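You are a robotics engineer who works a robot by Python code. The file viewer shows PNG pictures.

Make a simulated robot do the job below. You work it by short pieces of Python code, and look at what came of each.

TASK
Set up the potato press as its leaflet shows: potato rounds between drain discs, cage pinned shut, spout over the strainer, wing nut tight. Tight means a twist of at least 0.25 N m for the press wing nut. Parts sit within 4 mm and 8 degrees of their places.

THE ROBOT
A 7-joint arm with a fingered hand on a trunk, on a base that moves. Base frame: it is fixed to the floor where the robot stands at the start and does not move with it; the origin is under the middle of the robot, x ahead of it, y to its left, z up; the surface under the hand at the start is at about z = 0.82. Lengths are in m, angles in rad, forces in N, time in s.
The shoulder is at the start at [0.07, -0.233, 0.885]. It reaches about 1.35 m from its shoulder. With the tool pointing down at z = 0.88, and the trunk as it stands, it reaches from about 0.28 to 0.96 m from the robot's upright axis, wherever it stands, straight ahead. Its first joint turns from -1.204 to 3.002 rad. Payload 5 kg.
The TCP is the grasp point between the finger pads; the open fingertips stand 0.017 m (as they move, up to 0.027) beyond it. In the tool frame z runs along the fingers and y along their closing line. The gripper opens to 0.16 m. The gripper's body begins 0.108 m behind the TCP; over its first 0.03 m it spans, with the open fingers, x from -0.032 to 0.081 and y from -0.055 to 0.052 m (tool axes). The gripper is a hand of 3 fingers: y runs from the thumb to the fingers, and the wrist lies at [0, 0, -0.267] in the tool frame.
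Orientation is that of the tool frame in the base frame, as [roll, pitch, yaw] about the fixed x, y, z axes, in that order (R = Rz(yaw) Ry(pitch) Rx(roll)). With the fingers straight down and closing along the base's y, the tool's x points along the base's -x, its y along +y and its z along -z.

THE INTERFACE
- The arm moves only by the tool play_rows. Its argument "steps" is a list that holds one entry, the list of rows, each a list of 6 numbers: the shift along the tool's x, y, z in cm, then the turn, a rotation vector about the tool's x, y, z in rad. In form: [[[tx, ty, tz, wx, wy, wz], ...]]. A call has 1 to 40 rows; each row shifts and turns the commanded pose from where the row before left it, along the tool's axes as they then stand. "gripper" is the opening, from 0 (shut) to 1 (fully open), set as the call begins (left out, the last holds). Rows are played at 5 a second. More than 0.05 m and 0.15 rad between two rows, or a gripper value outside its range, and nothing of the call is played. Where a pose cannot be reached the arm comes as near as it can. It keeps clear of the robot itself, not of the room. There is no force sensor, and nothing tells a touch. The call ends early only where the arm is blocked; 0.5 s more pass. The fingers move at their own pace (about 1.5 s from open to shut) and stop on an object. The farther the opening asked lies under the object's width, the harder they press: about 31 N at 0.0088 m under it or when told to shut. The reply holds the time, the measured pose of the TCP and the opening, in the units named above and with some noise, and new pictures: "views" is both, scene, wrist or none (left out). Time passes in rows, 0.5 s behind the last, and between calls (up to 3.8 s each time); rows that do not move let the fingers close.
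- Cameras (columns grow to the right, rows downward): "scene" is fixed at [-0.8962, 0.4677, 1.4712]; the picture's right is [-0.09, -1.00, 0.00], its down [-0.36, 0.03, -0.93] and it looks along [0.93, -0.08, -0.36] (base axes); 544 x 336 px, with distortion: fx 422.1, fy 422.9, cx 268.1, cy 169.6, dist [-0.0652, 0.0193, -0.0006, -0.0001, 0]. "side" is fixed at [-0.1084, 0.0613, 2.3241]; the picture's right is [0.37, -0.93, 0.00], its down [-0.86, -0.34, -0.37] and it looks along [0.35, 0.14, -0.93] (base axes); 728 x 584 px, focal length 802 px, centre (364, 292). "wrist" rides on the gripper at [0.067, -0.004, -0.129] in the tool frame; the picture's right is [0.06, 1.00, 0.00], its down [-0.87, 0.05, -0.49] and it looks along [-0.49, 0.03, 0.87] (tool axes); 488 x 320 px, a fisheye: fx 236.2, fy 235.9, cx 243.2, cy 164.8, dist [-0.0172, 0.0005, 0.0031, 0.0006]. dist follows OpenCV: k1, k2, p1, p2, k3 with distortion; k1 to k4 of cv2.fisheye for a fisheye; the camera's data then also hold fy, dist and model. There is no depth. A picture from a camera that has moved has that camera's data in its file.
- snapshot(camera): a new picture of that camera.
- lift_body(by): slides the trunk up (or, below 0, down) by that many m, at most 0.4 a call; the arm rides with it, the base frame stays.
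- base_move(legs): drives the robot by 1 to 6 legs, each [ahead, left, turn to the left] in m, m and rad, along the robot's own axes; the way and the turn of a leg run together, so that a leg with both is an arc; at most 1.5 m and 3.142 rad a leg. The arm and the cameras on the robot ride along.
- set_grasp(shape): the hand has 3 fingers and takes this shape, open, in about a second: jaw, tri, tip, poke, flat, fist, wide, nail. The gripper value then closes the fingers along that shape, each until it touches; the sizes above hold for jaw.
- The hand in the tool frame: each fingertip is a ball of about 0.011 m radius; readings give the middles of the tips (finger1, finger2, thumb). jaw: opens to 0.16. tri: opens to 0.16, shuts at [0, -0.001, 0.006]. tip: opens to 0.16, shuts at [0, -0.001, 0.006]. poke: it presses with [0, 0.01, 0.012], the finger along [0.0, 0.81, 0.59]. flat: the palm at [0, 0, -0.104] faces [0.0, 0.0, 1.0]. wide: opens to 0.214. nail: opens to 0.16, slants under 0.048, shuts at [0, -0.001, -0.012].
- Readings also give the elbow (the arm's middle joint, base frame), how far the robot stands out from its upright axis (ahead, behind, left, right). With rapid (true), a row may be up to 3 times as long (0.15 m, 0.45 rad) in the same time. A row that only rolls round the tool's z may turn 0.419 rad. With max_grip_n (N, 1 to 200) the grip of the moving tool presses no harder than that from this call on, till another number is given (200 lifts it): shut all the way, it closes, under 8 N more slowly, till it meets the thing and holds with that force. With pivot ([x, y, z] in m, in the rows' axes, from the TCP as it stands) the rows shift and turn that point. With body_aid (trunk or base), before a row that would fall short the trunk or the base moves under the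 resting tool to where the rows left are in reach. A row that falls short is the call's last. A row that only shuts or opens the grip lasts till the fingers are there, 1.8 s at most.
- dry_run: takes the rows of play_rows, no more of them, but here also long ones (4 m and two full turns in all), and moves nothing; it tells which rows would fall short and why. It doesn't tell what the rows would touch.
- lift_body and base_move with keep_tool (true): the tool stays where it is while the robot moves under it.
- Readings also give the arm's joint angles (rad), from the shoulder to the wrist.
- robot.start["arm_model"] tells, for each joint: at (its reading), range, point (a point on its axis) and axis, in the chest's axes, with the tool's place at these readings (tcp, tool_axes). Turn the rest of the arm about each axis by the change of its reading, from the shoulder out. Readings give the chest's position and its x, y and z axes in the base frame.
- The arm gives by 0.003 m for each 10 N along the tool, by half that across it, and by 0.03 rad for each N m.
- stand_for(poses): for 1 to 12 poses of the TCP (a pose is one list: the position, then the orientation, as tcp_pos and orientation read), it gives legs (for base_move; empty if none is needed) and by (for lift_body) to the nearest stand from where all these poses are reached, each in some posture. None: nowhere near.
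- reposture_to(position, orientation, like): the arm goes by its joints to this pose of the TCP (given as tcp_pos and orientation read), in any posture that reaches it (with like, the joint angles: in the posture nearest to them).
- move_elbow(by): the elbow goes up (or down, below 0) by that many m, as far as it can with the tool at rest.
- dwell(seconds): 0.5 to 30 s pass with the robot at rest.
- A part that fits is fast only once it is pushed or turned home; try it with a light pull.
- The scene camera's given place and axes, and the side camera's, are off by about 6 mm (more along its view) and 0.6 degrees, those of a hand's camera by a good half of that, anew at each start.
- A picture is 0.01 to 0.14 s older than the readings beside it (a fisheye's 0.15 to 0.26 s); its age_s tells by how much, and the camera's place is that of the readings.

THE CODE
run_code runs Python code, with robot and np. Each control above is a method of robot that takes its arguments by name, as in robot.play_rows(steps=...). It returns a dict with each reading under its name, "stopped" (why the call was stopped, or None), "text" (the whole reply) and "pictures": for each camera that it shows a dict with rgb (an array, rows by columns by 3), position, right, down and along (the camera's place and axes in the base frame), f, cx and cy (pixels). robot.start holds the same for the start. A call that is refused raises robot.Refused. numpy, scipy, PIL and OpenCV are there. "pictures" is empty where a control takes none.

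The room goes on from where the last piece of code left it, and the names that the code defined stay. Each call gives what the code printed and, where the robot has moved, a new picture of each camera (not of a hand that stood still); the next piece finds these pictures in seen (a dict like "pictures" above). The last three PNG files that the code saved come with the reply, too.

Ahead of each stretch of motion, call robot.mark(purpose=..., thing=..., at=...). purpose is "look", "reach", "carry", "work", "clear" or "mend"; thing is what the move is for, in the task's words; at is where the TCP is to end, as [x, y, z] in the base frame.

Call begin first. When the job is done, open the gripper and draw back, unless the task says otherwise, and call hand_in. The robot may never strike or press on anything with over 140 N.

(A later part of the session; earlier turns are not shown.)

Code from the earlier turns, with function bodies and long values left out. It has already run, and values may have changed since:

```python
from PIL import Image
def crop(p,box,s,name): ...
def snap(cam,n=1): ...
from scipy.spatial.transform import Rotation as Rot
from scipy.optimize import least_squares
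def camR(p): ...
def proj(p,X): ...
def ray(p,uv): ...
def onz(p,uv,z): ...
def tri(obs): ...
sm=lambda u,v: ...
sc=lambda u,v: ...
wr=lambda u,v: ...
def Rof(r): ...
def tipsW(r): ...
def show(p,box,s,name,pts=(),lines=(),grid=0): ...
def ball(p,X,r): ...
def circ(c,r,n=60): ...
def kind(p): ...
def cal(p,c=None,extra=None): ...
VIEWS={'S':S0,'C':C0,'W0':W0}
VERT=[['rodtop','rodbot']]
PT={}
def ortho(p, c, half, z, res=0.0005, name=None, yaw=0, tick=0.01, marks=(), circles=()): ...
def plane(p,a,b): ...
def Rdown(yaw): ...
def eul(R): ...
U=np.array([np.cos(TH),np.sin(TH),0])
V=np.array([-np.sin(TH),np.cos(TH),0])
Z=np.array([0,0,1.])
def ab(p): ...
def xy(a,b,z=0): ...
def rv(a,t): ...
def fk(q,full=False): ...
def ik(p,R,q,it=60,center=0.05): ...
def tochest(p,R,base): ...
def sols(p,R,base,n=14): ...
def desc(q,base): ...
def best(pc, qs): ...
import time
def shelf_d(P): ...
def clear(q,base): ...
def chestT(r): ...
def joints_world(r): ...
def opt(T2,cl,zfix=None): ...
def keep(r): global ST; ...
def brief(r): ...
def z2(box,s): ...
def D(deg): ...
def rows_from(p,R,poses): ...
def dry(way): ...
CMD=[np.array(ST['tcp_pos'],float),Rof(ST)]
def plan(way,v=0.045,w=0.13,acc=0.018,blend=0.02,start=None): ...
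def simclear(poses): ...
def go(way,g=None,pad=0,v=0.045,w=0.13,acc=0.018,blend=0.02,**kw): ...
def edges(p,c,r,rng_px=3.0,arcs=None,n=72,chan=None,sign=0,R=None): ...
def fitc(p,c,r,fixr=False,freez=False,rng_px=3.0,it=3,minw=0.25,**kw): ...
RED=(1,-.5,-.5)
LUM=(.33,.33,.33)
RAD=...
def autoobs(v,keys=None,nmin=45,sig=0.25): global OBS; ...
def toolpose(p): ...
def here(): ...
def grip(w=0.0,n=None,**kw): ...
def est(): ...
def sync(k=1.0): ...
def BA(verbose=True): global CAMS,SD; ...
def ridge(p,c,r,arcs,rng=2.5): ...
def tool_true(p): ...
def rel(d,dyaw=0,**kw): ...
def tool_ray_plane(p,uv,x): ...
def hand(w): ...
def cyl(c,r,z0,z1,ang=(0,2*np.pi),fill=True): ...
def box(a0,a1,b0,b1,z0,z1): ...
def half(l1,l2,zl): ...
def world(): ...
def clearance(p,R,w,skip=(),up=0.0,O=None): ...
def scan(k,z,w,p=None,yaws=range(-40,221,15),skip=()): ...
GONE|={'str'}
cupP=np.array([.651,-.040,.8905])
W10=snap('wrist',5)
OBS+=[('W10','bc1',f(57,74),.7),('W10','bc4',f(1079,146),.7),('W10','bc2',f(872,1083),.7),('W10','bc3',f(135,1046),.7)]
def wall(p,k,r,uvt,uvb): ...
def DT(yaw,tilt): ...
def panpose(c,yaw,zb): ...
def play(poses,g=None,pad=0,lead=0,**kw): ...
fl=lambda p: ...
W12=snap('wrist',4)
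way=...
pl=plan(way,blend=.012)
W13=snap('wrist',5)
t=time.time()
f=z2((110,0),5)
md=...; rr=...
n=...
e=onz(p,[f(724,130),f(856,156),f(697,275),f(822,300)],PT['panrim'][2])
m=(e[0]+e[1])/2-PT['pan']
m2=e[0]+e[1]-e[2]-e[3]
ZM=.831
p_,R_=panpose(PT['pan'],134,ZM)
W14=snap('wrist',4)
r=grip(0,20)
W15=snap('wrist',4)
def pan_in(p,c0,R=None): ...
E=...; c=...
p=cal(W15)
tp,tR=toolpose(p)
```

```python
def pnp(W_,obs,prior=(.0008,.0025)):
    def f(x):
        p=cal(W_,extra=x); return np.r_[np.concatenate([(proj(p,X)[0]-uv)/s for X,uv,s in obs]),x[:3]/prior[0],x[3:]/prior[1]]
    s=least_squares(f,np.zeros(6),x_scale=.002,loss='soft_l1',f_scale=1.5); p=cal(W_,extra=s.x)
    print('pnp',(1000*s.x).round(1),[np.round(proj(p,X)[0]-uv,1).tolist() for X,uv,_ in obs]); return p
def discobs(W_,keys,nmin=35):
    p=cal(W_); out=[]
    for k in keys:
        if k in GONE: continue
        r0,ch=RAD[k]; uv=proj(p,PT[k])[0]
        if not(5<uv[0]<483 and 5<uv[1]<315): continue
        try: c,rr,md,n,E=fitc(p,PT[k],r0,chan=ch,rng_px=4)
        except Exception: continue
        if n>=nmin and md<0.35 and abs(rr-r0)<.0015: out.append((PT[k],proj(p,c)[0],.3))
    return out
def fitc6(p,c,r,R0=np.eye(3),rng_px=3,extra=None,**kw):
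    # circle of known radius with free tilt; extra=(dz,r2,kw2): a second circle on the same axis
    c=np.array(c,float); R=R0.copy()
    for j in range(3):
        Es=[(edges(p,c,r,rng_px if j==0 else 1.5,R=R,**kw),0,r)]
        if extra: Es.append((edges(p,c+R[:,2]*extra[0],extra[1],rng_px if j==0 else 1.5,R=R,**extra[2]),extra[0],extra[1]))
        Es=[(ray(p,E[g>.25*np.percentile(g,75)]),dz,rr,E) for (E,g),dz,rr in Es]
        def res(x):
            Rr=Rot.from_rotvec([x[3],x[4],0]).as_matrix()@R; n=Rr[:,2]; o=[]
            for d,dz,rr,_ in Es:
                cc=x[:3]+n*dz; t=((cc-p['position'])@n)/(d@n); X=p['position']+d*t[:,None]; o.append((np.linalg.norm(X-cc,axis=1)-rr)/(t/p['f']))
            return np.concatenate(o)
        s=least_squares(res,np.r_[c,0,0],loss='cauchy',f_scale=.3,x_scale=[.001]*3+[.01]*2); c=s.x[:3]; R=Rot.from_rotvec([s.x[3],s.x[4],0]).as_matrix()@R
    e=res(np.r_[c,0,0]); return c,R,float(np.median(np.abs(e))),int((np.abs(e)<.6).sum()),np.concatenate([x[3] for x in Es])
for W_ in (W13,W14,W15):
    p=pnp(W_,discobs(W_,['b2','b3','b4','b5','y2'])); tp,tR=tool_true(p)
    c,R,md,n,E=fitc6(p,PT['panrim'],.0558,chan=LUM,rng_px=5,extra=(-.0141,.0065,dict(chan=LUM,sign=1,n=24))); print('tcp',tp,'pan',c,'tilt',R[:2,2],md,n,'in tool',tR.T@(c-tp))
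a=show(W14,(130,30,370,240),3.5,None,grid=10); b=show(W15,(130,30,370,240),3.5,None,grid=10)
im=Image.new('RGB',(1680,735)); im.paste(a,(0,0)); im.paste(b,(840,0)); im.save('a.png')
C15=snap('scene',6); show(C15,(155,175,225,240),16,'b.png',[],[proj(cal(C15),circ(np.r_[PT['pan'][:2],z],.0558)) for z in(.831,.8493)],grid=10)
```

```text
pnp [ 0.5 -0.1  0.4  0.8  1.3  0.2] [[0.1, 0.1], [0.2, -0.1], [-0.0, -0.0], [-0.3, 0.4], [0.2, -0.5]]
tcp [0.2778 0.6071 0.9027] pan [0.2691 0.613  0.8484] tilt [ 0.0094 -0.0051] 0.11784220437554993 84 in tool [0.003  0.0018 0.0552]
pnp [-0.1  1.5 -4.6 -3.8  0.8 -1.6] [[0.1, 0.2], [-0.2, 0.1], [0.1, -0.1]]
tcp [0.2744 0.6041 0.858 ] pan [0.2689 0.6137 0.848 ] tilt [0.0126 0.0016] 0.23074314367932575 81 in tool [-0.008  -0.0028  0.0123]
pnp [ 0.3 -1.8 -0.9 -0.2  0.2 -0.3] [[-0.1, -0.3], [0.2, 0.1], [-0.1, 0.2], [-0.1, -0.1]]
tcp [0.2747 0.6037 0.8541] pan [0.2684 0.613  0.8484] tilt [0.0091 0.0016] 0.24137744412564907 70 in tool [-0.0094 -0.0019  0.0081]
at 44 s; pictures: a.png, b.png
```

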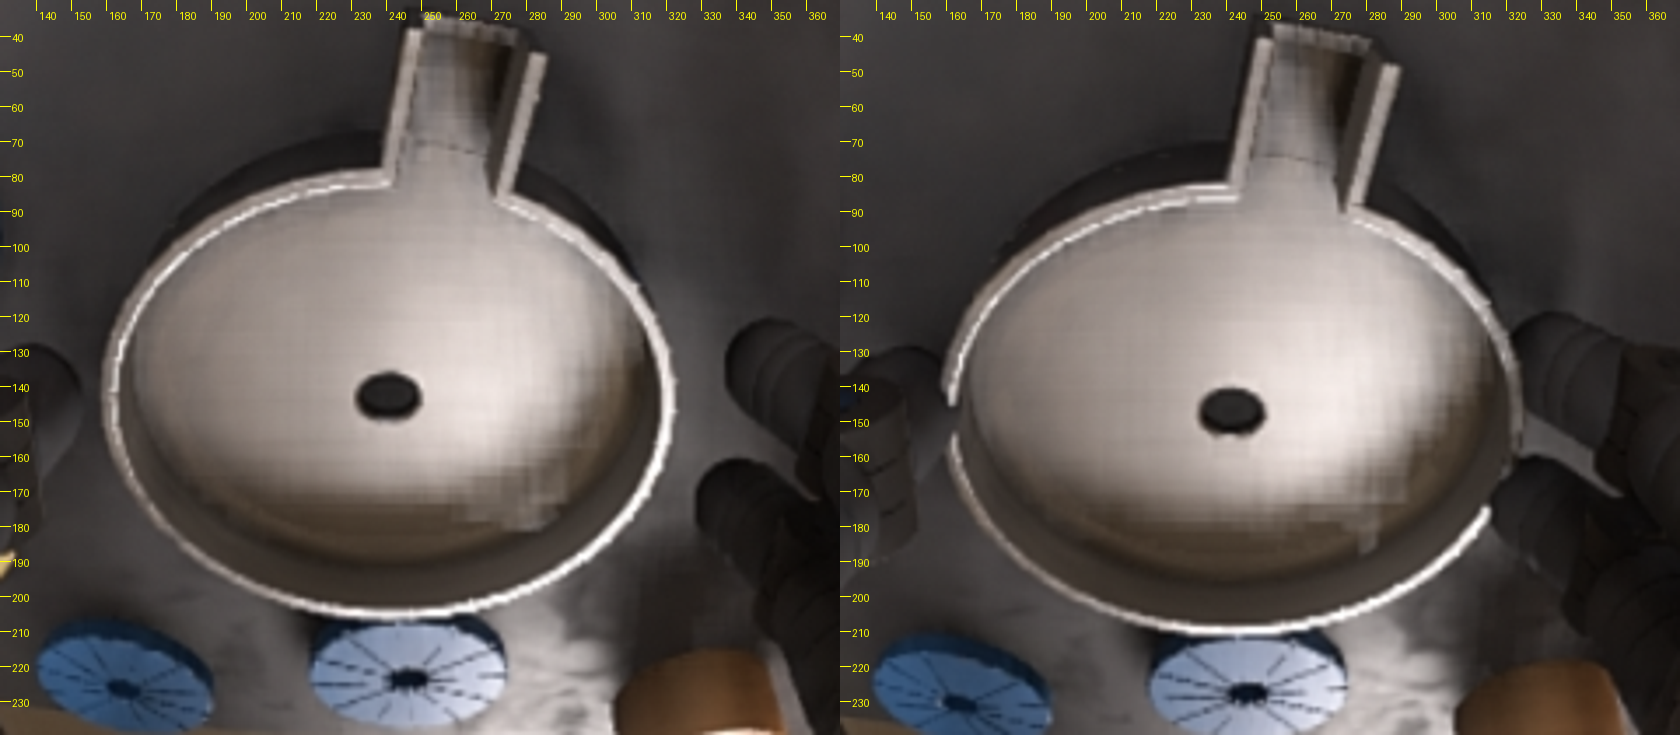

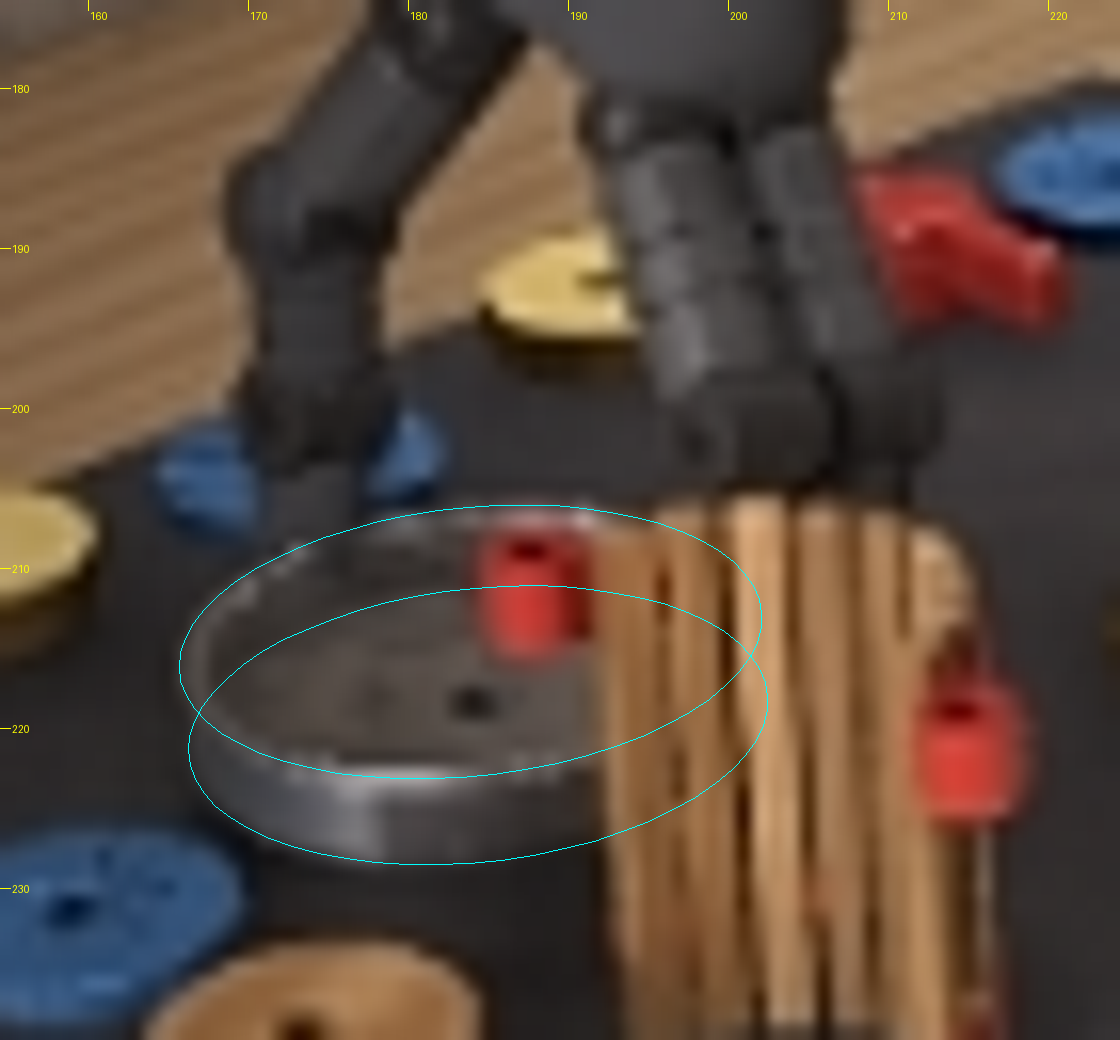

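```python
GONE|={'pan'}
p=pnp(W15,discobs(W15,['b2','b3','b4','b5','y2'])); tp,tR=tool_true(p)
PANIN=(tR.T@(np.array([0.2685,0.613,0.849])-tp), tR.T@Z); print(PANIN)
CMD[0]=(tp+np.array(ST['tcp_pos']))/2
robot.mark(purpose='carry',thing='drip pan with the spout',at=[0.707,0.005,0.93])
pl=plan([(CMD[0]+[0,0,.115],CMD[1])],v=.035,acc=.008); print(simclear(pl)[0].min())
r=play(pl,pad=2)
W16=snap('wrist',4); p=cal(W16); tp,tR=toolpose(p)
c,R,md,n,E=fitc6(p,tp+tR@PANIN[0],.0558,chan=LUM,rng_px=5,extra=(-.0141,.0065,dict(chan=LUM,sign=1,n=24))); print('tcp',tp,'pan',c,'tilt',R[:2,2],md,n,'in tool',tR.T@(c-tp),r['fingertips'])
show(W16,(110,30,400,240),4,'a.png',E,grid=10)
```

```text
pnp [ 0.3 -1.8 -0.9 -0.2  0.2 -0.3] [[-0.1, -0.3], [0.2, 0.1], [-0.1, 0.2], [-0.1, -0.1]]
(array([-0.0094, -0.002 ,  0.0075]), array([-0.2397,  0.0115, -0.9708]))
0.023563494338427346
t 45.8 tcp [0.2753, 0.6057, 0.9674] ab [0.611  0.2632] yaw 133.99 lean [-0.1697  0.1692] w 0.098 stopped None q [2.122, 0.045, -1.946, 1.726, -0.867, 0.482, 0.101] shelf 0.022
   rows 9 err mm (a,b,z) [ 1.7  0.4 -2. ] rot mrad [-2.5  4.4  1. ]
tcp [0.275  0.6052 0.968 ] pan [0.2685 0.6149 0.9617] tilt [-0.0019 -0.0091] 0.37437749686483357 68 in tool [-0.0096 -0.0021  0.0088] [[0.015, 0.0569, 0.0059], [-0.0146, 0.0609, 0.0058], [0.0009, -0.066, 0.0048]]
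at 46 s; pictures: scene, wrist, side, a.png
```

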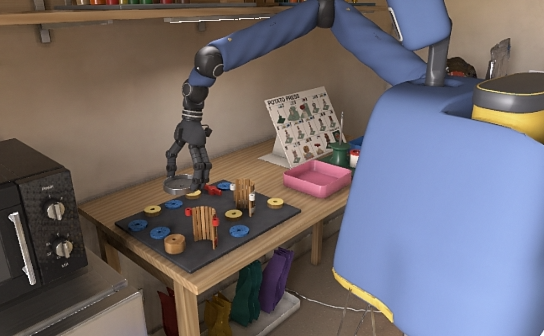

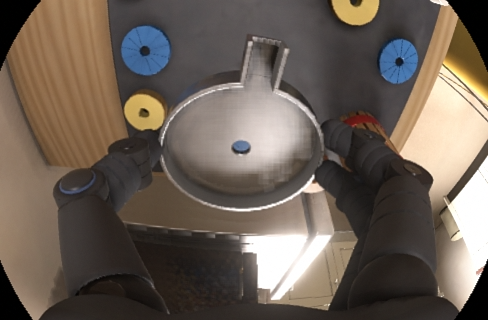

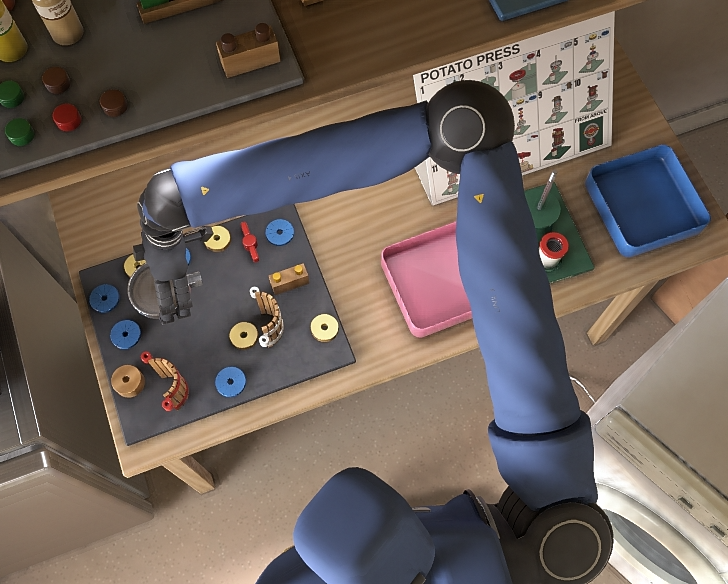

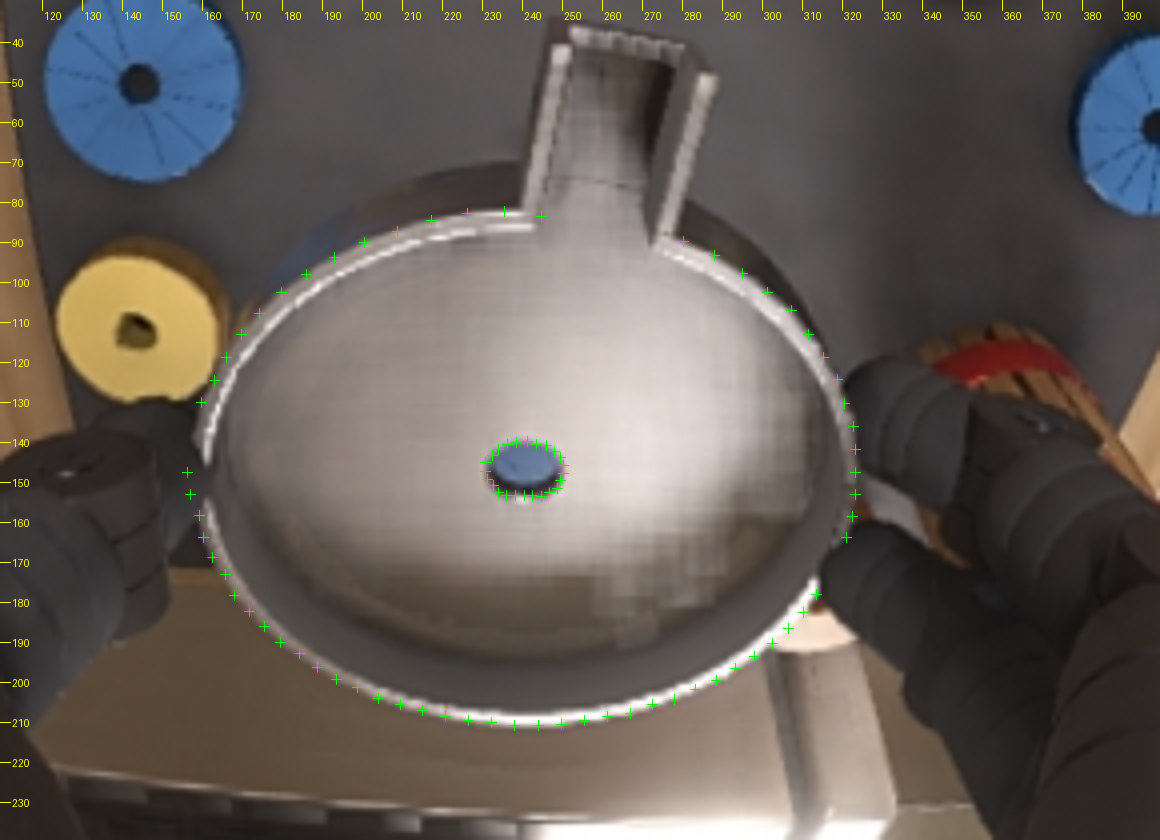

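```python
PANIN=(np.array([-.0095,-.002,.008]),PANIN[1])
Rp=DT(45,14); rod=PT['rodtop']
tg=np.r_[rod[:2],1.057+.018]-Rp@PANIN[0]; print(tg)
way=[(xy(.53,.12,.985),DT(118,14)),(xy(.44,-.25,1.06),DT(62,14)),(tg-.10*U+.03*V,Rp)]
pl=plan(way,v=.04,w=.11,acc=.012); print(len(pl),simclear(pl+plan([(tg,Rp)],start=pl[-1])))
r=play(pl,pad=2)
```

```text
[0.7048 0.0049 1.0805]
21 (array([0.0262, 0.0322, 0.0426, 0.057 , 0.0729, 0.088 , 0.1009, 0.1122, 0.1235, 0.1358, 0.1488, 0.16  , 0.1654, 0.1712, 0.1766, 0.1791, 0.1809,
       0.1825, 0.1822, 0.1828, 0.1839, 0.1701, 0.1402, 0.1117, 0.0982]), array([ 2.7052,  1.1039, -2.424 ,  2.0383, -1.3594,  0.3358,  0.6558]))
t 50.5 tcp [0.609, -0.0388, 1.0766] ab [ 0.4247 -0.4382] yaw 45.01 lean [0.1683 0.1734] w 0.0976 stopped None q [2.878, 1.21, -2.438, 2.274, -1.456, 0.367, 0.782] shelf 0.188
   rows 23 err mm (a,b,z) [-0.2  2.1 -3.9] rot mrad [3.5 0.5 1.1]
at 51 s; pictures: scene, wrist, side
```

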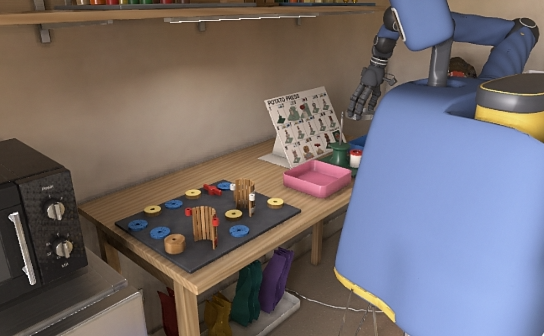

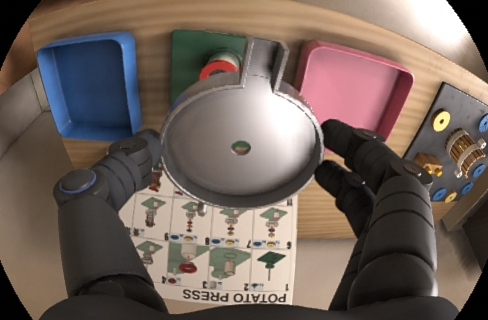

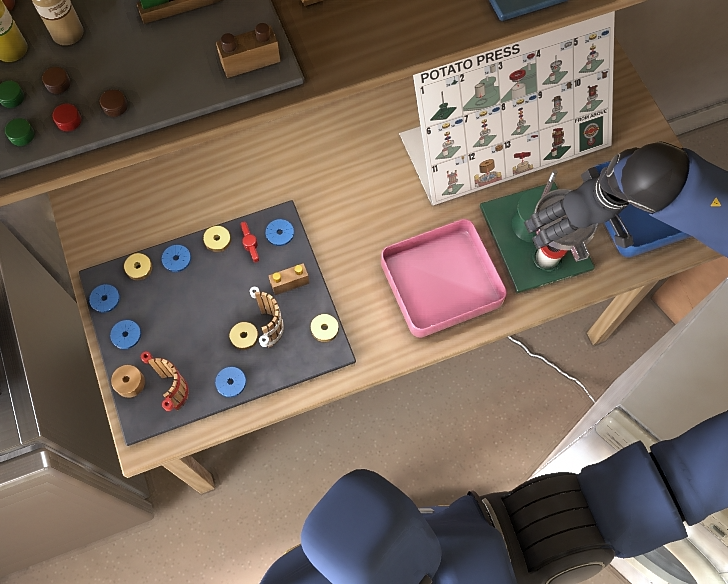

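```python
W17=snap('wrist',8); VIEWS['W17']=W17; R17=ST; p=cal(W17); tp,tR=toolpose(p)
c,R,md,n,E=fitc6(p,tp+tR@PANIN[0],.0558,chan=LUM,rng_px=4,extra=(-.0141,.0065,dict(chan=LUM,sign=1,n=24))); print('tcp',tp,'pan',c,'tilt',R[:2,2],md,n,'in tool',tR.T@(c-tp),ST['fingertips'])
show(W17,(180,190,230,235),20,'a.png',proj(p,[PT['rodtop']]),[proj(p,circ(PT['rodtop'],.005))],grid=5)
show(W17,(120,15,330,130),7,'b.png',proj(p,[PT['bc1'],PT['bc4']]),[proj(p,circ(np.r_[cupP[:2],.8985],.0272))],grid=10)
show(W17,(110,150,320,320),7,'c.png',grid=10)
```

```text
tcp [ 0.6108 -0.0394  1.0784] pan [ 0.6212 -0.0316  1.0706] tilt [0.0032 0.0115] 0.22387109904731145 47 in tool [-0.0106 -0.0019  0.0107] [[0.015, 0.0569, 0.0059], [-0.0151, 0.0602, 0.0056], [-0.0001, -0.0651, 0.0051]]
at 51 s; pictures: a.png, b.png, c.png
```

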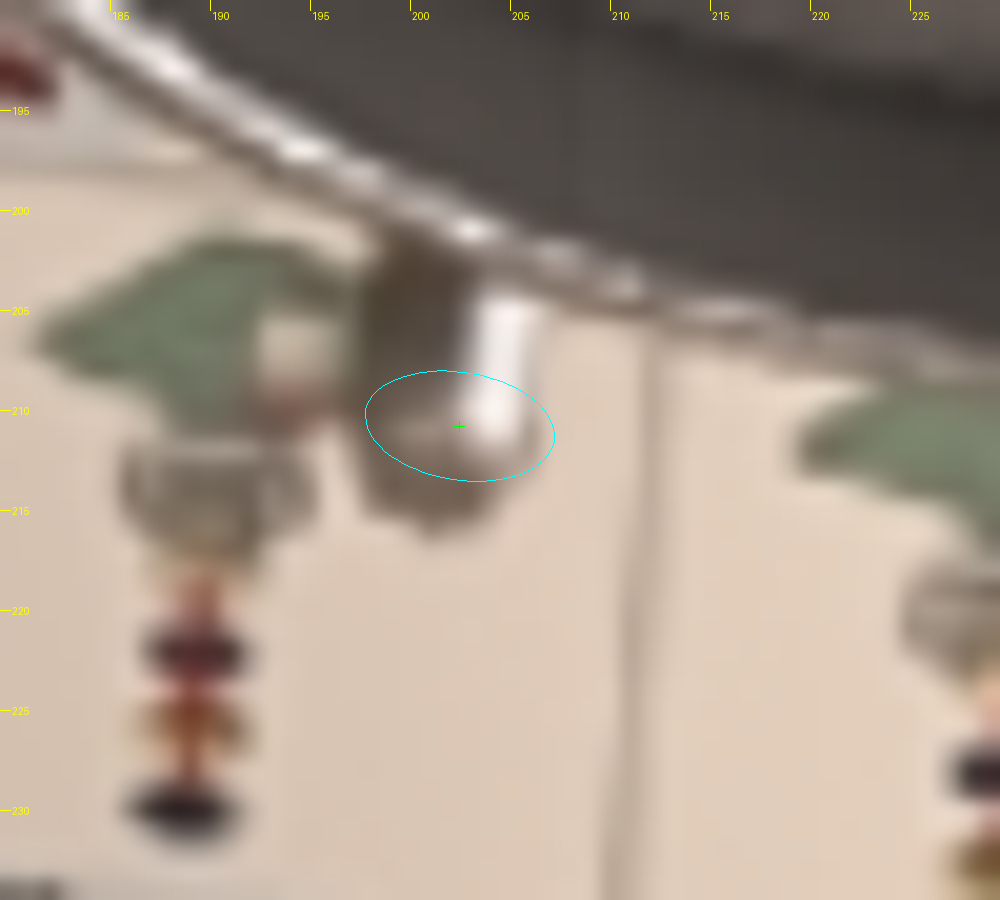

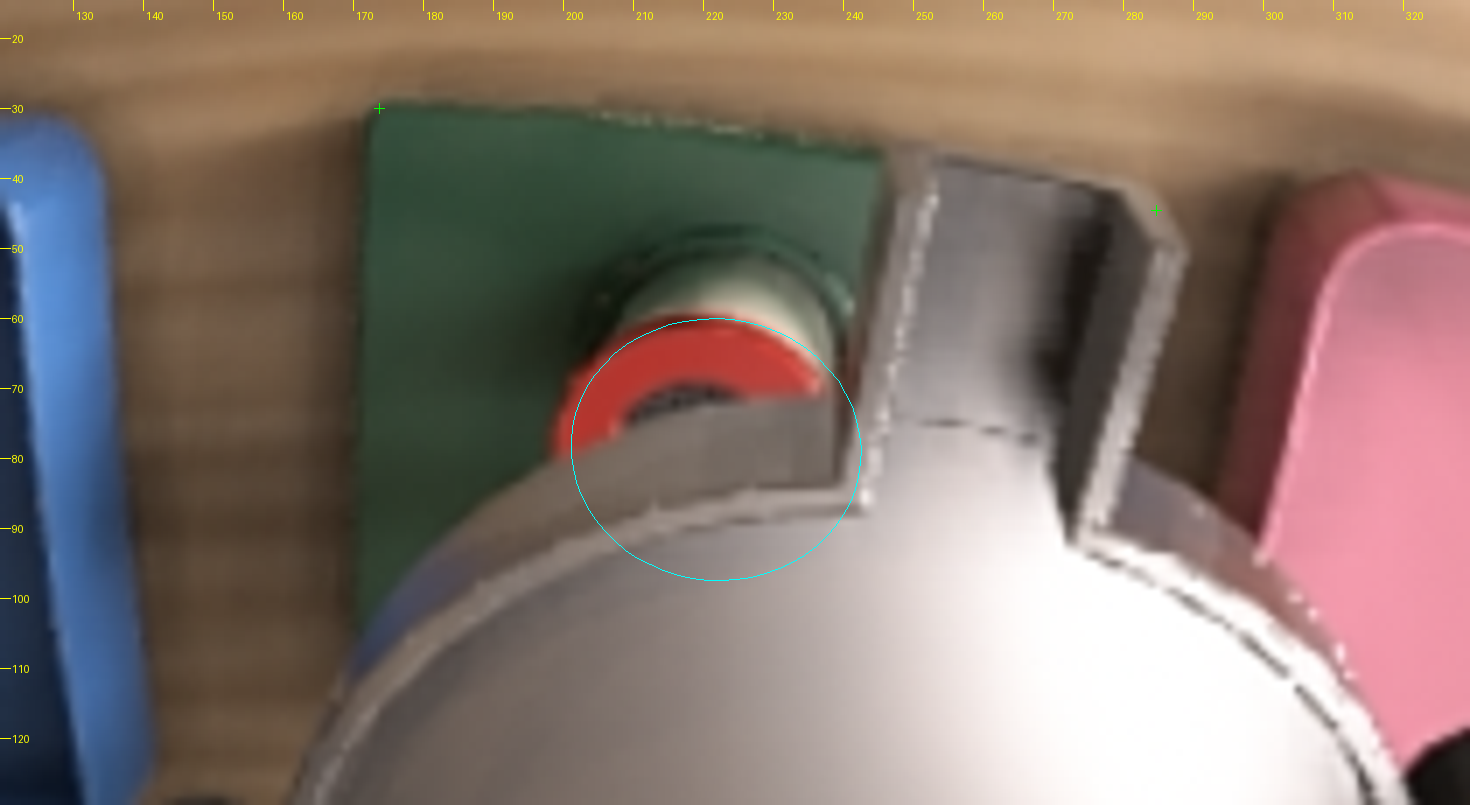

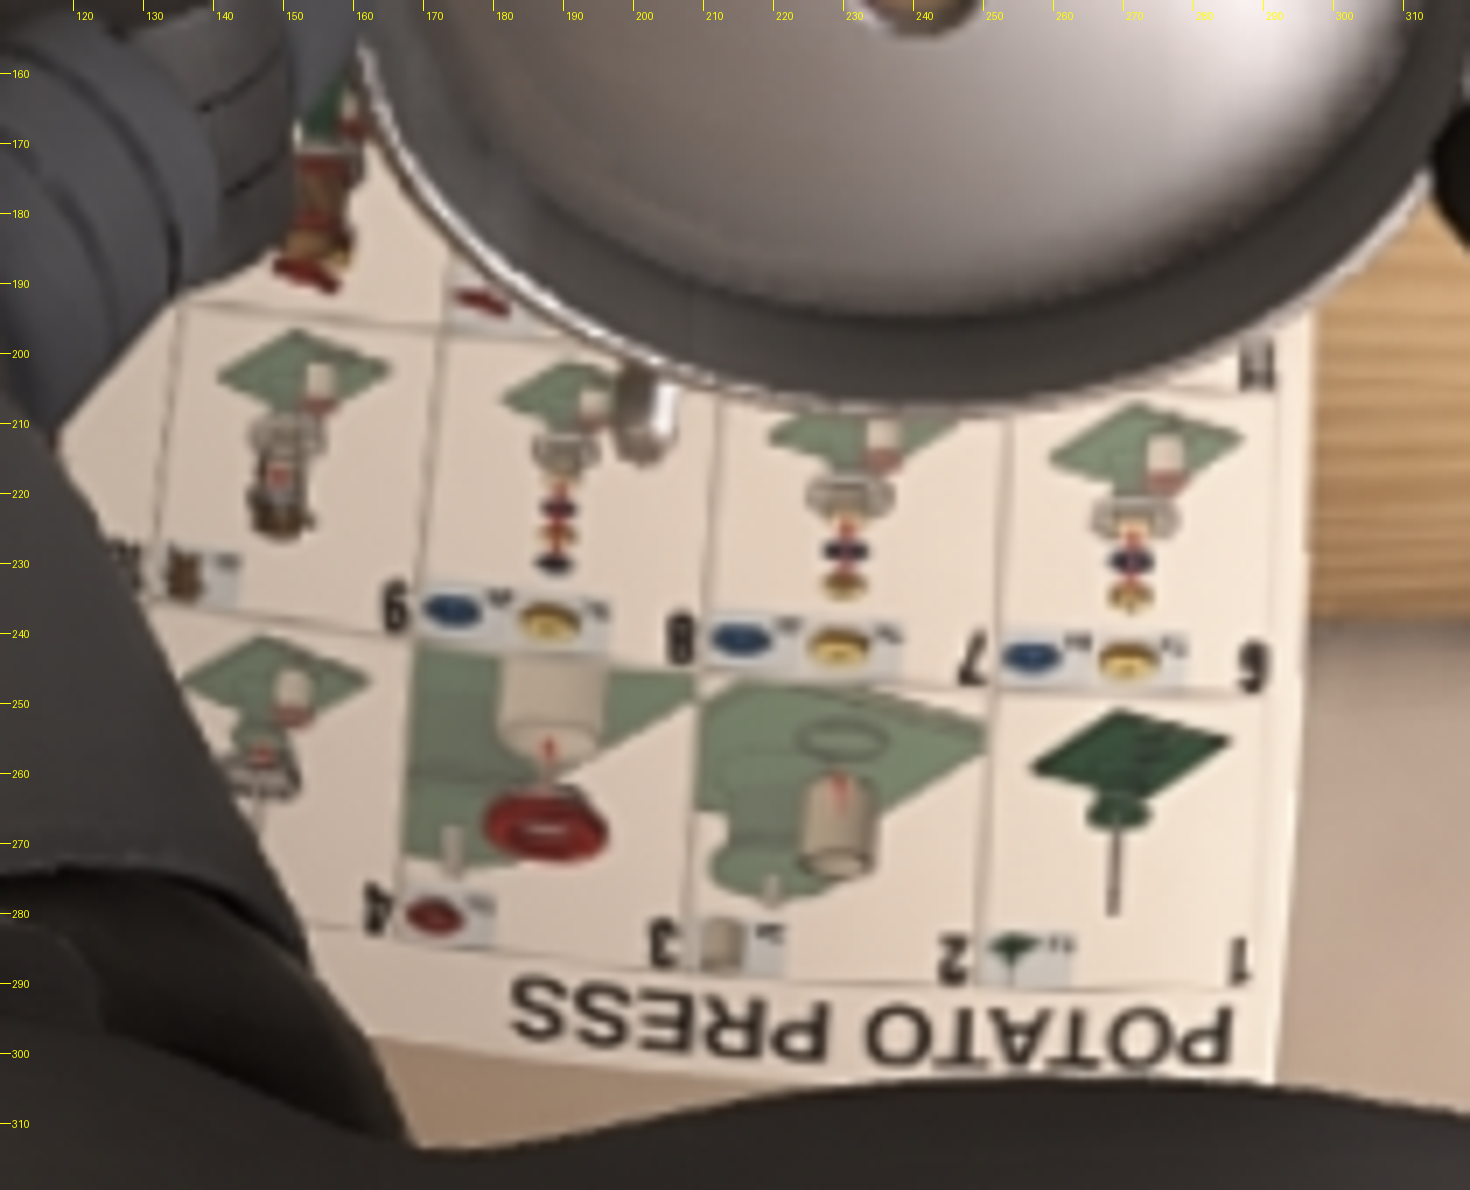

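```python
f=z2((120,15),7)
OBS+=[('W17','rodtop',np.array([201.3,213.9]),.4),('W17','bc1',f(372,103),.7)]
PT['str2']=np.r_[cupP[:2],.8985]; RAD['str2']=(.0272,RED)
VIEWS['W10']=W10
S17=snap('side',6)
for v,W_,kw in [('W17',W17,dict(arcs=[(140,320)])),('W12',W12,{}),('S',seen['side'] if False else None,{})]:
    if W_ is None: continue
    p=cal(W_); c,rr,md,n,E=fitc(p,PT['str2'],.0272,fixr=True,chan=RED,rng_px=4,**kw); print(v,c,md,n)
autoobs('W17',['y1','b5','b1','y3','b2'],nmin=40,sig=.5)
BA()
p=CAMS['W17']; tp,tR=tool_true(p); print('tcp',tp,CMD[0],1000*Rot.from_matrix(tR@CMD[1].T).as_rotvec())
for n in ['rodtop','rodbot','ring','b1']: print(n,PT[n],ab(PT[n]),SD[n])
c,R,md,n,E=fitc6(p,tp+tR@PANIN[0],.0558,chan=None,rng_px=2,arcs=[(170,280),(-20,100)],extra=(-.0141,.0065,dict(n=24))); print('pan',c,'tilt',R[:2,2],md,n,'in tool',tR.T@(c-tp))
show(W17,(150,30,340,220),7,'a.png',E,[proj(p,circ(c,.0558)),proj(p,circ(c-[0,0,.0141],.0065))],grid=10)
a=show(W17,(220,130,260,165),16,None,grid=5); b=show(W15,(220,130,260,165),16,None,grid=5)
im=Image.new('RGB',(1280,560)); im.paste(a,(0,0)); im.paste(b,(640,0)); im.save('b.png')
```

```text
W17 [ 0.6526 -0.0421  0.8985] 0.2300730767598207 29
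W12 [ 0.6538 -0.0405  0.8985] 0.3464794016809733 36
W17 ['y1']
side [ 0.0008 -0.0007  0.0017 -0.0015  0.0008 -0.0034] sd [0.0033 0.0036 0.0021 0.0023 0.0021 0.0014]
scene [ 0.0086  0.0062 -0.0089 -0.0182  0.0029  0.0025] sd [0.003  0.0029 0.0033 0.0024 0.0023 0.0022]
wrist [-0.002   0.0012  0.0014 -0.0012  0.0062  0.0015] sd [0.0007 0.0007 0.001  0.0017 0.0019 0.0017]
C rms 0.27 [] 
W0 rms 0.32 [] [-0.1  0.3  0.  -1.5 -0.8  0.8]
S rms 0.23 [] 
W1 rms 0.26 [] [ 0.  -0.2 -0.4  0.   1.2 -2. ]
W2 rms 0.22 [] [-1.   1.   1.7 -1.9 -0.7  1. ]
W5 rms 0.2 [] [ 0.2 -0.2 -0.9  0.6  0.7 -0.8]
W3 rms 0.23 [] [-0.3 -0.6 -1.   1.9 -2.9  3.4]
W9 rms 0.08 [] [-0.1  0.3  0.3  0.3  0.5 -2. ]
Wa rms 0.11 [] [-0.   0.1 -1.  -1.1 -0.7 -0.6]
W10 rms 0.22 [] [ 0.1 -0.3  0.7  0.5  0.3 -0.4]
W13 rms 0.11 [] [0.5 0.  0.8 0.8 0.5 0.7]
W17 rms 0.37 [] [ 0.2 -0.3  0.2 -0.   2.9  0.6]
tcp [ 0.6103 -0.039   1.0781] [ 0.6106 -0.0402  1.0805] [4.7613 3.546  1.8944]
rodtop [0.7139 0.0113 1.0492] [ 0.536  -0.4716] [0.0012 0.0011 0.0015]
rodbot [0.7139 0.0113 0.9084] [ 0.5361 -0.4717] [0.0012 0.0011 0.0016]
ring [ 0.6501 -0.0389  0.8422] [ 0.455  -0.4659] [0.0013 0.001  0.0028]
b1 [0.5042 0.4878 0.8376] [0.7012 0.0221] [0.0008 0.0007 0.0012]
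pan [ 0.6204 -0.0318  1.0712] tilt [0.0203 0.0104] 0.35227397234956165 38 in tool [-0.0102 -0.0021  0.0096]
at 51 s; pictures: a.png, b.png
```

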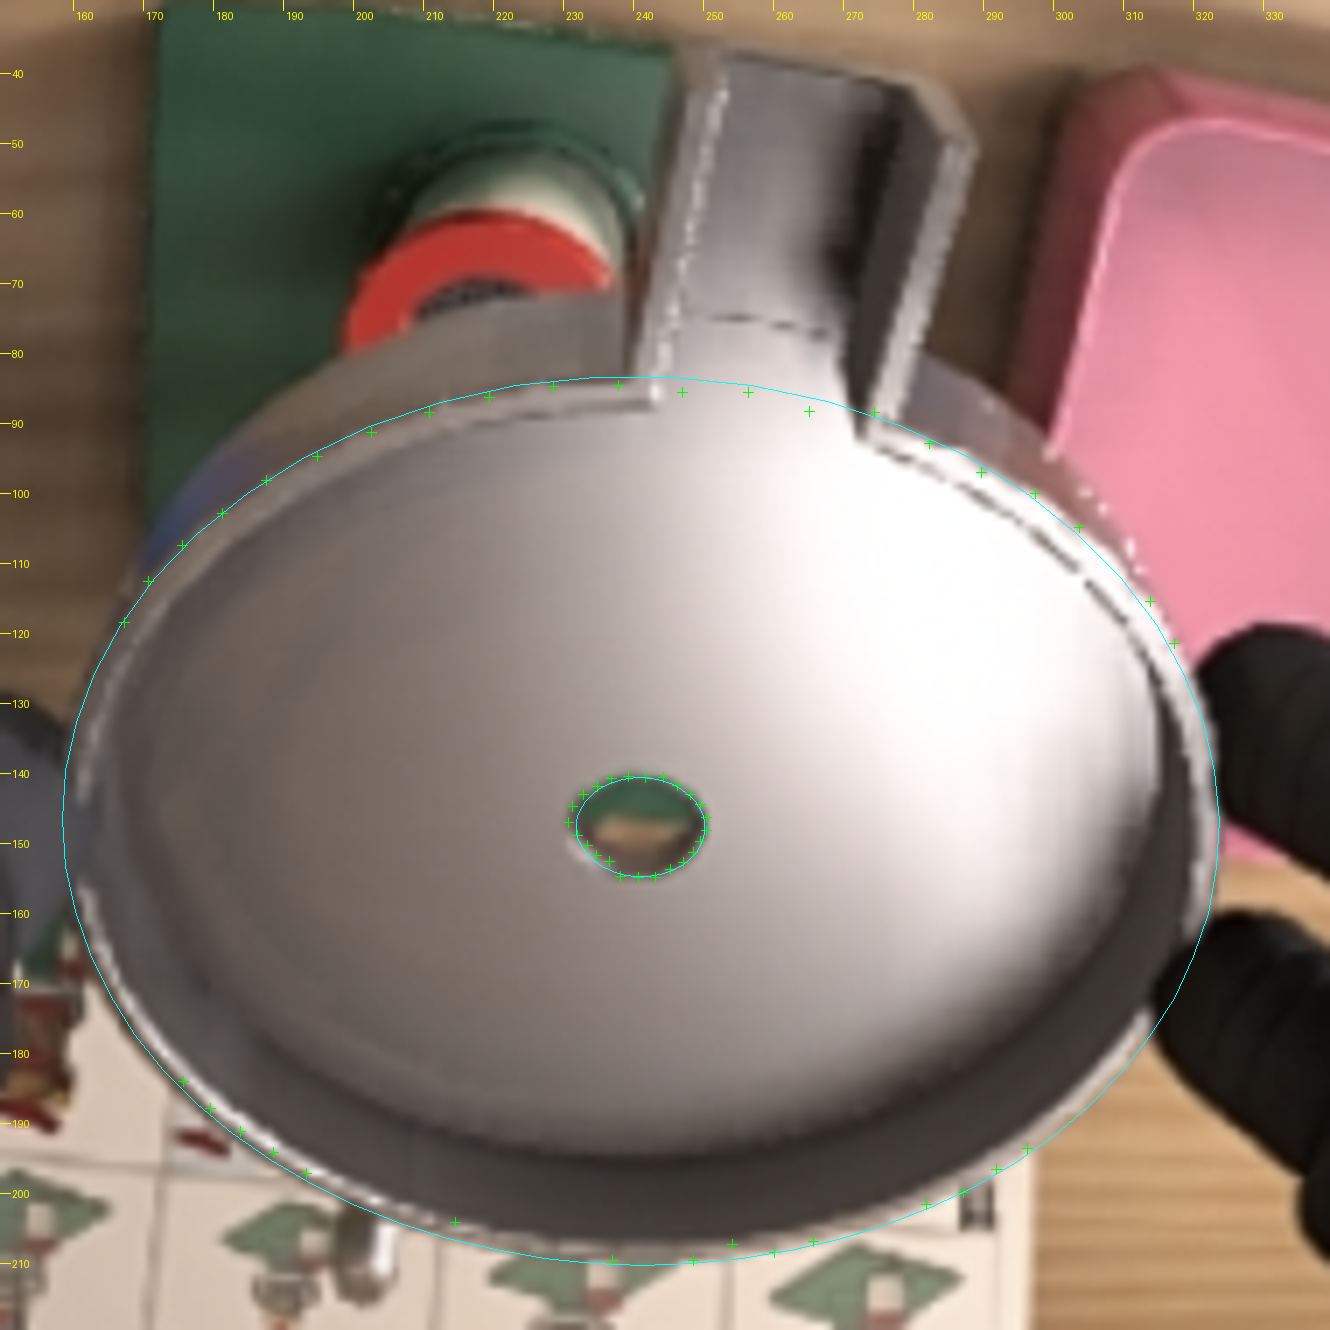

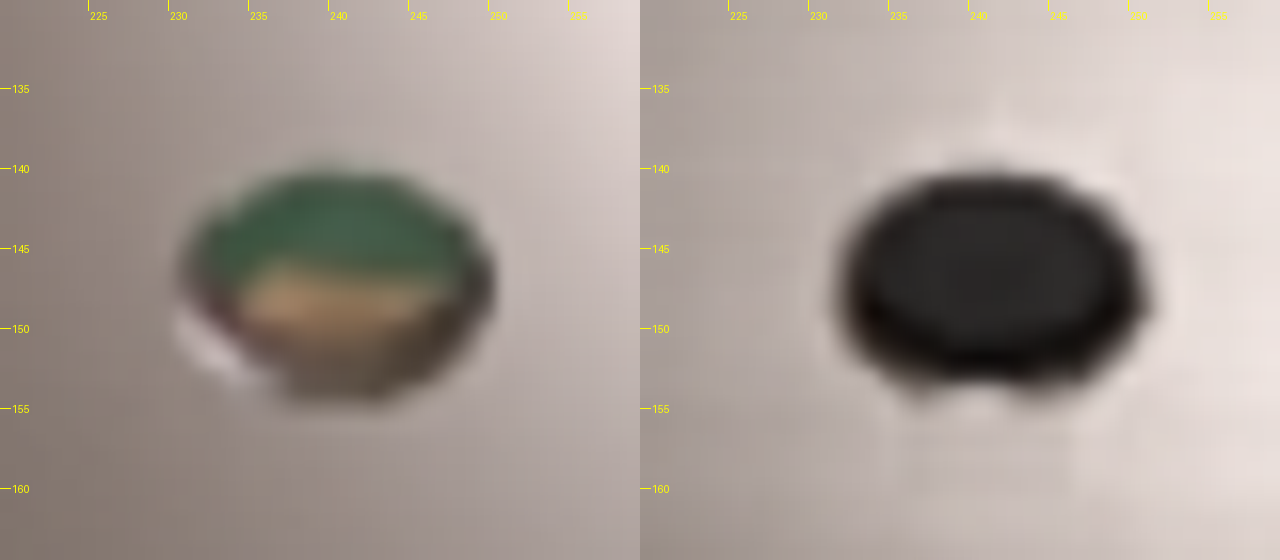

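```python
CMD[0]=(2*tp+np.array(ST['tcp_pos']))/3; CMD[1]=Rot.from_matrix([tR,Rof(ST),CMD[1]]).mean([1,1,1]).as_matrix()
HOLE=np.array([-.0061,-.0029,.0211]); rod=PT['rodtop'].copy()
Rp=DT(45,15)
tg=rod+[0,0,.007]-Rp@HOLE; print(tg,CMD[0])
way=[(CMD[0]+.03*U-.01*V+[0,0,.006],Rp),(tg+[0,0,.007],Rp),(tg,Rp)]
r=go(way,v=.03,acc=.008,blend=.003,pad=2)
```

```text
[0.7038 0.0054 1.075 ] [ 0.6099 -0.039   1.0776]
t 52.8 tcp [0.7032, 0.0037, 1.0748] ab [ 0.523  -0.4701] yaw 45.07 lean [0.1868 0.185 ] w 0.0976 stopped None q [2.66, 1.134, -2.346, 2.063, -1.389, 0.3, 0.674] shelf 0.109
   rows 9 err mm (a,b,z) [-1.5 -0.8 -0.2] rot mrad [-1.3 -4.3  0.8]
at 53 s; pictures: scene, wrist, side
```

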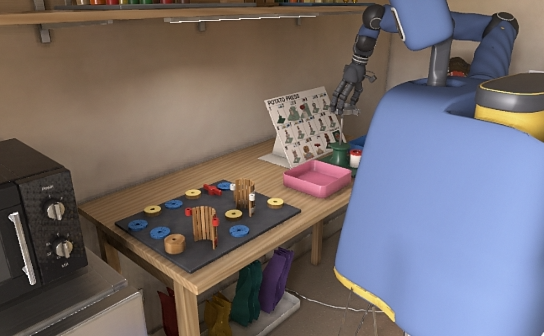

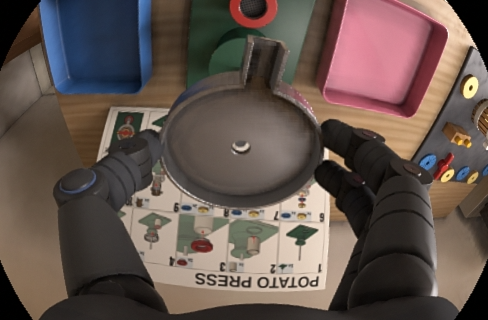

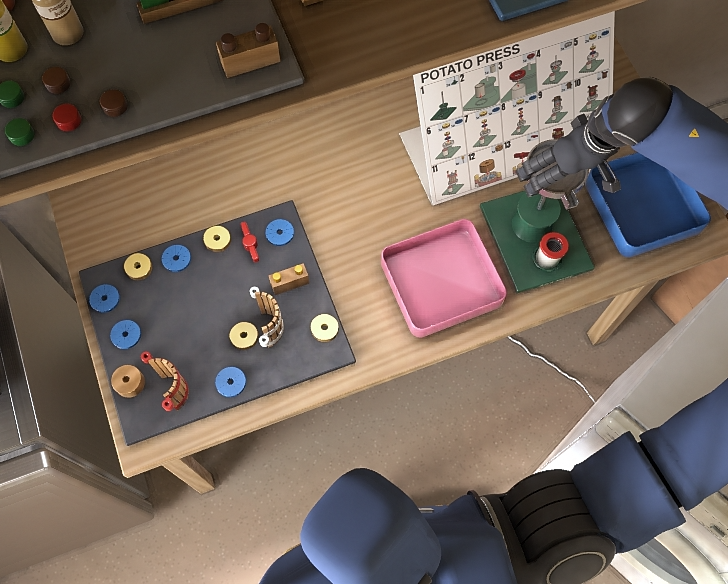

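```python
W18=snap('wrist',8); VIEWS['W18']=W18; p=cal(W18); tp,tR=toolpose(p); print(tp,tp+tR@HOLE)
show(W18,(215,125,265,170),20,'a.png',proj(p,[rod]),[proj(p,circ(rod,.0035)),proj(p,circ(rod-[0,0,.0015],.005))],grid=5)
show(W18,(120,0,360,130),6,'b.png',proj(p,[PT['bc1'],PT['bc4']]),[proj(p,circ(np.array([.653,-.041,.8985]),.0272))],grid=10)
S18=snap('side',6); show(S18,(500,130,620,280),8,'c.png',proj(cal(S18),[rod]),grid=10)
```

```text
[0.7023 0.0047 1.0761] [0.7125 0.0107 1.0574]
at 53 s; pictures: a.png, b.png, c.png
```

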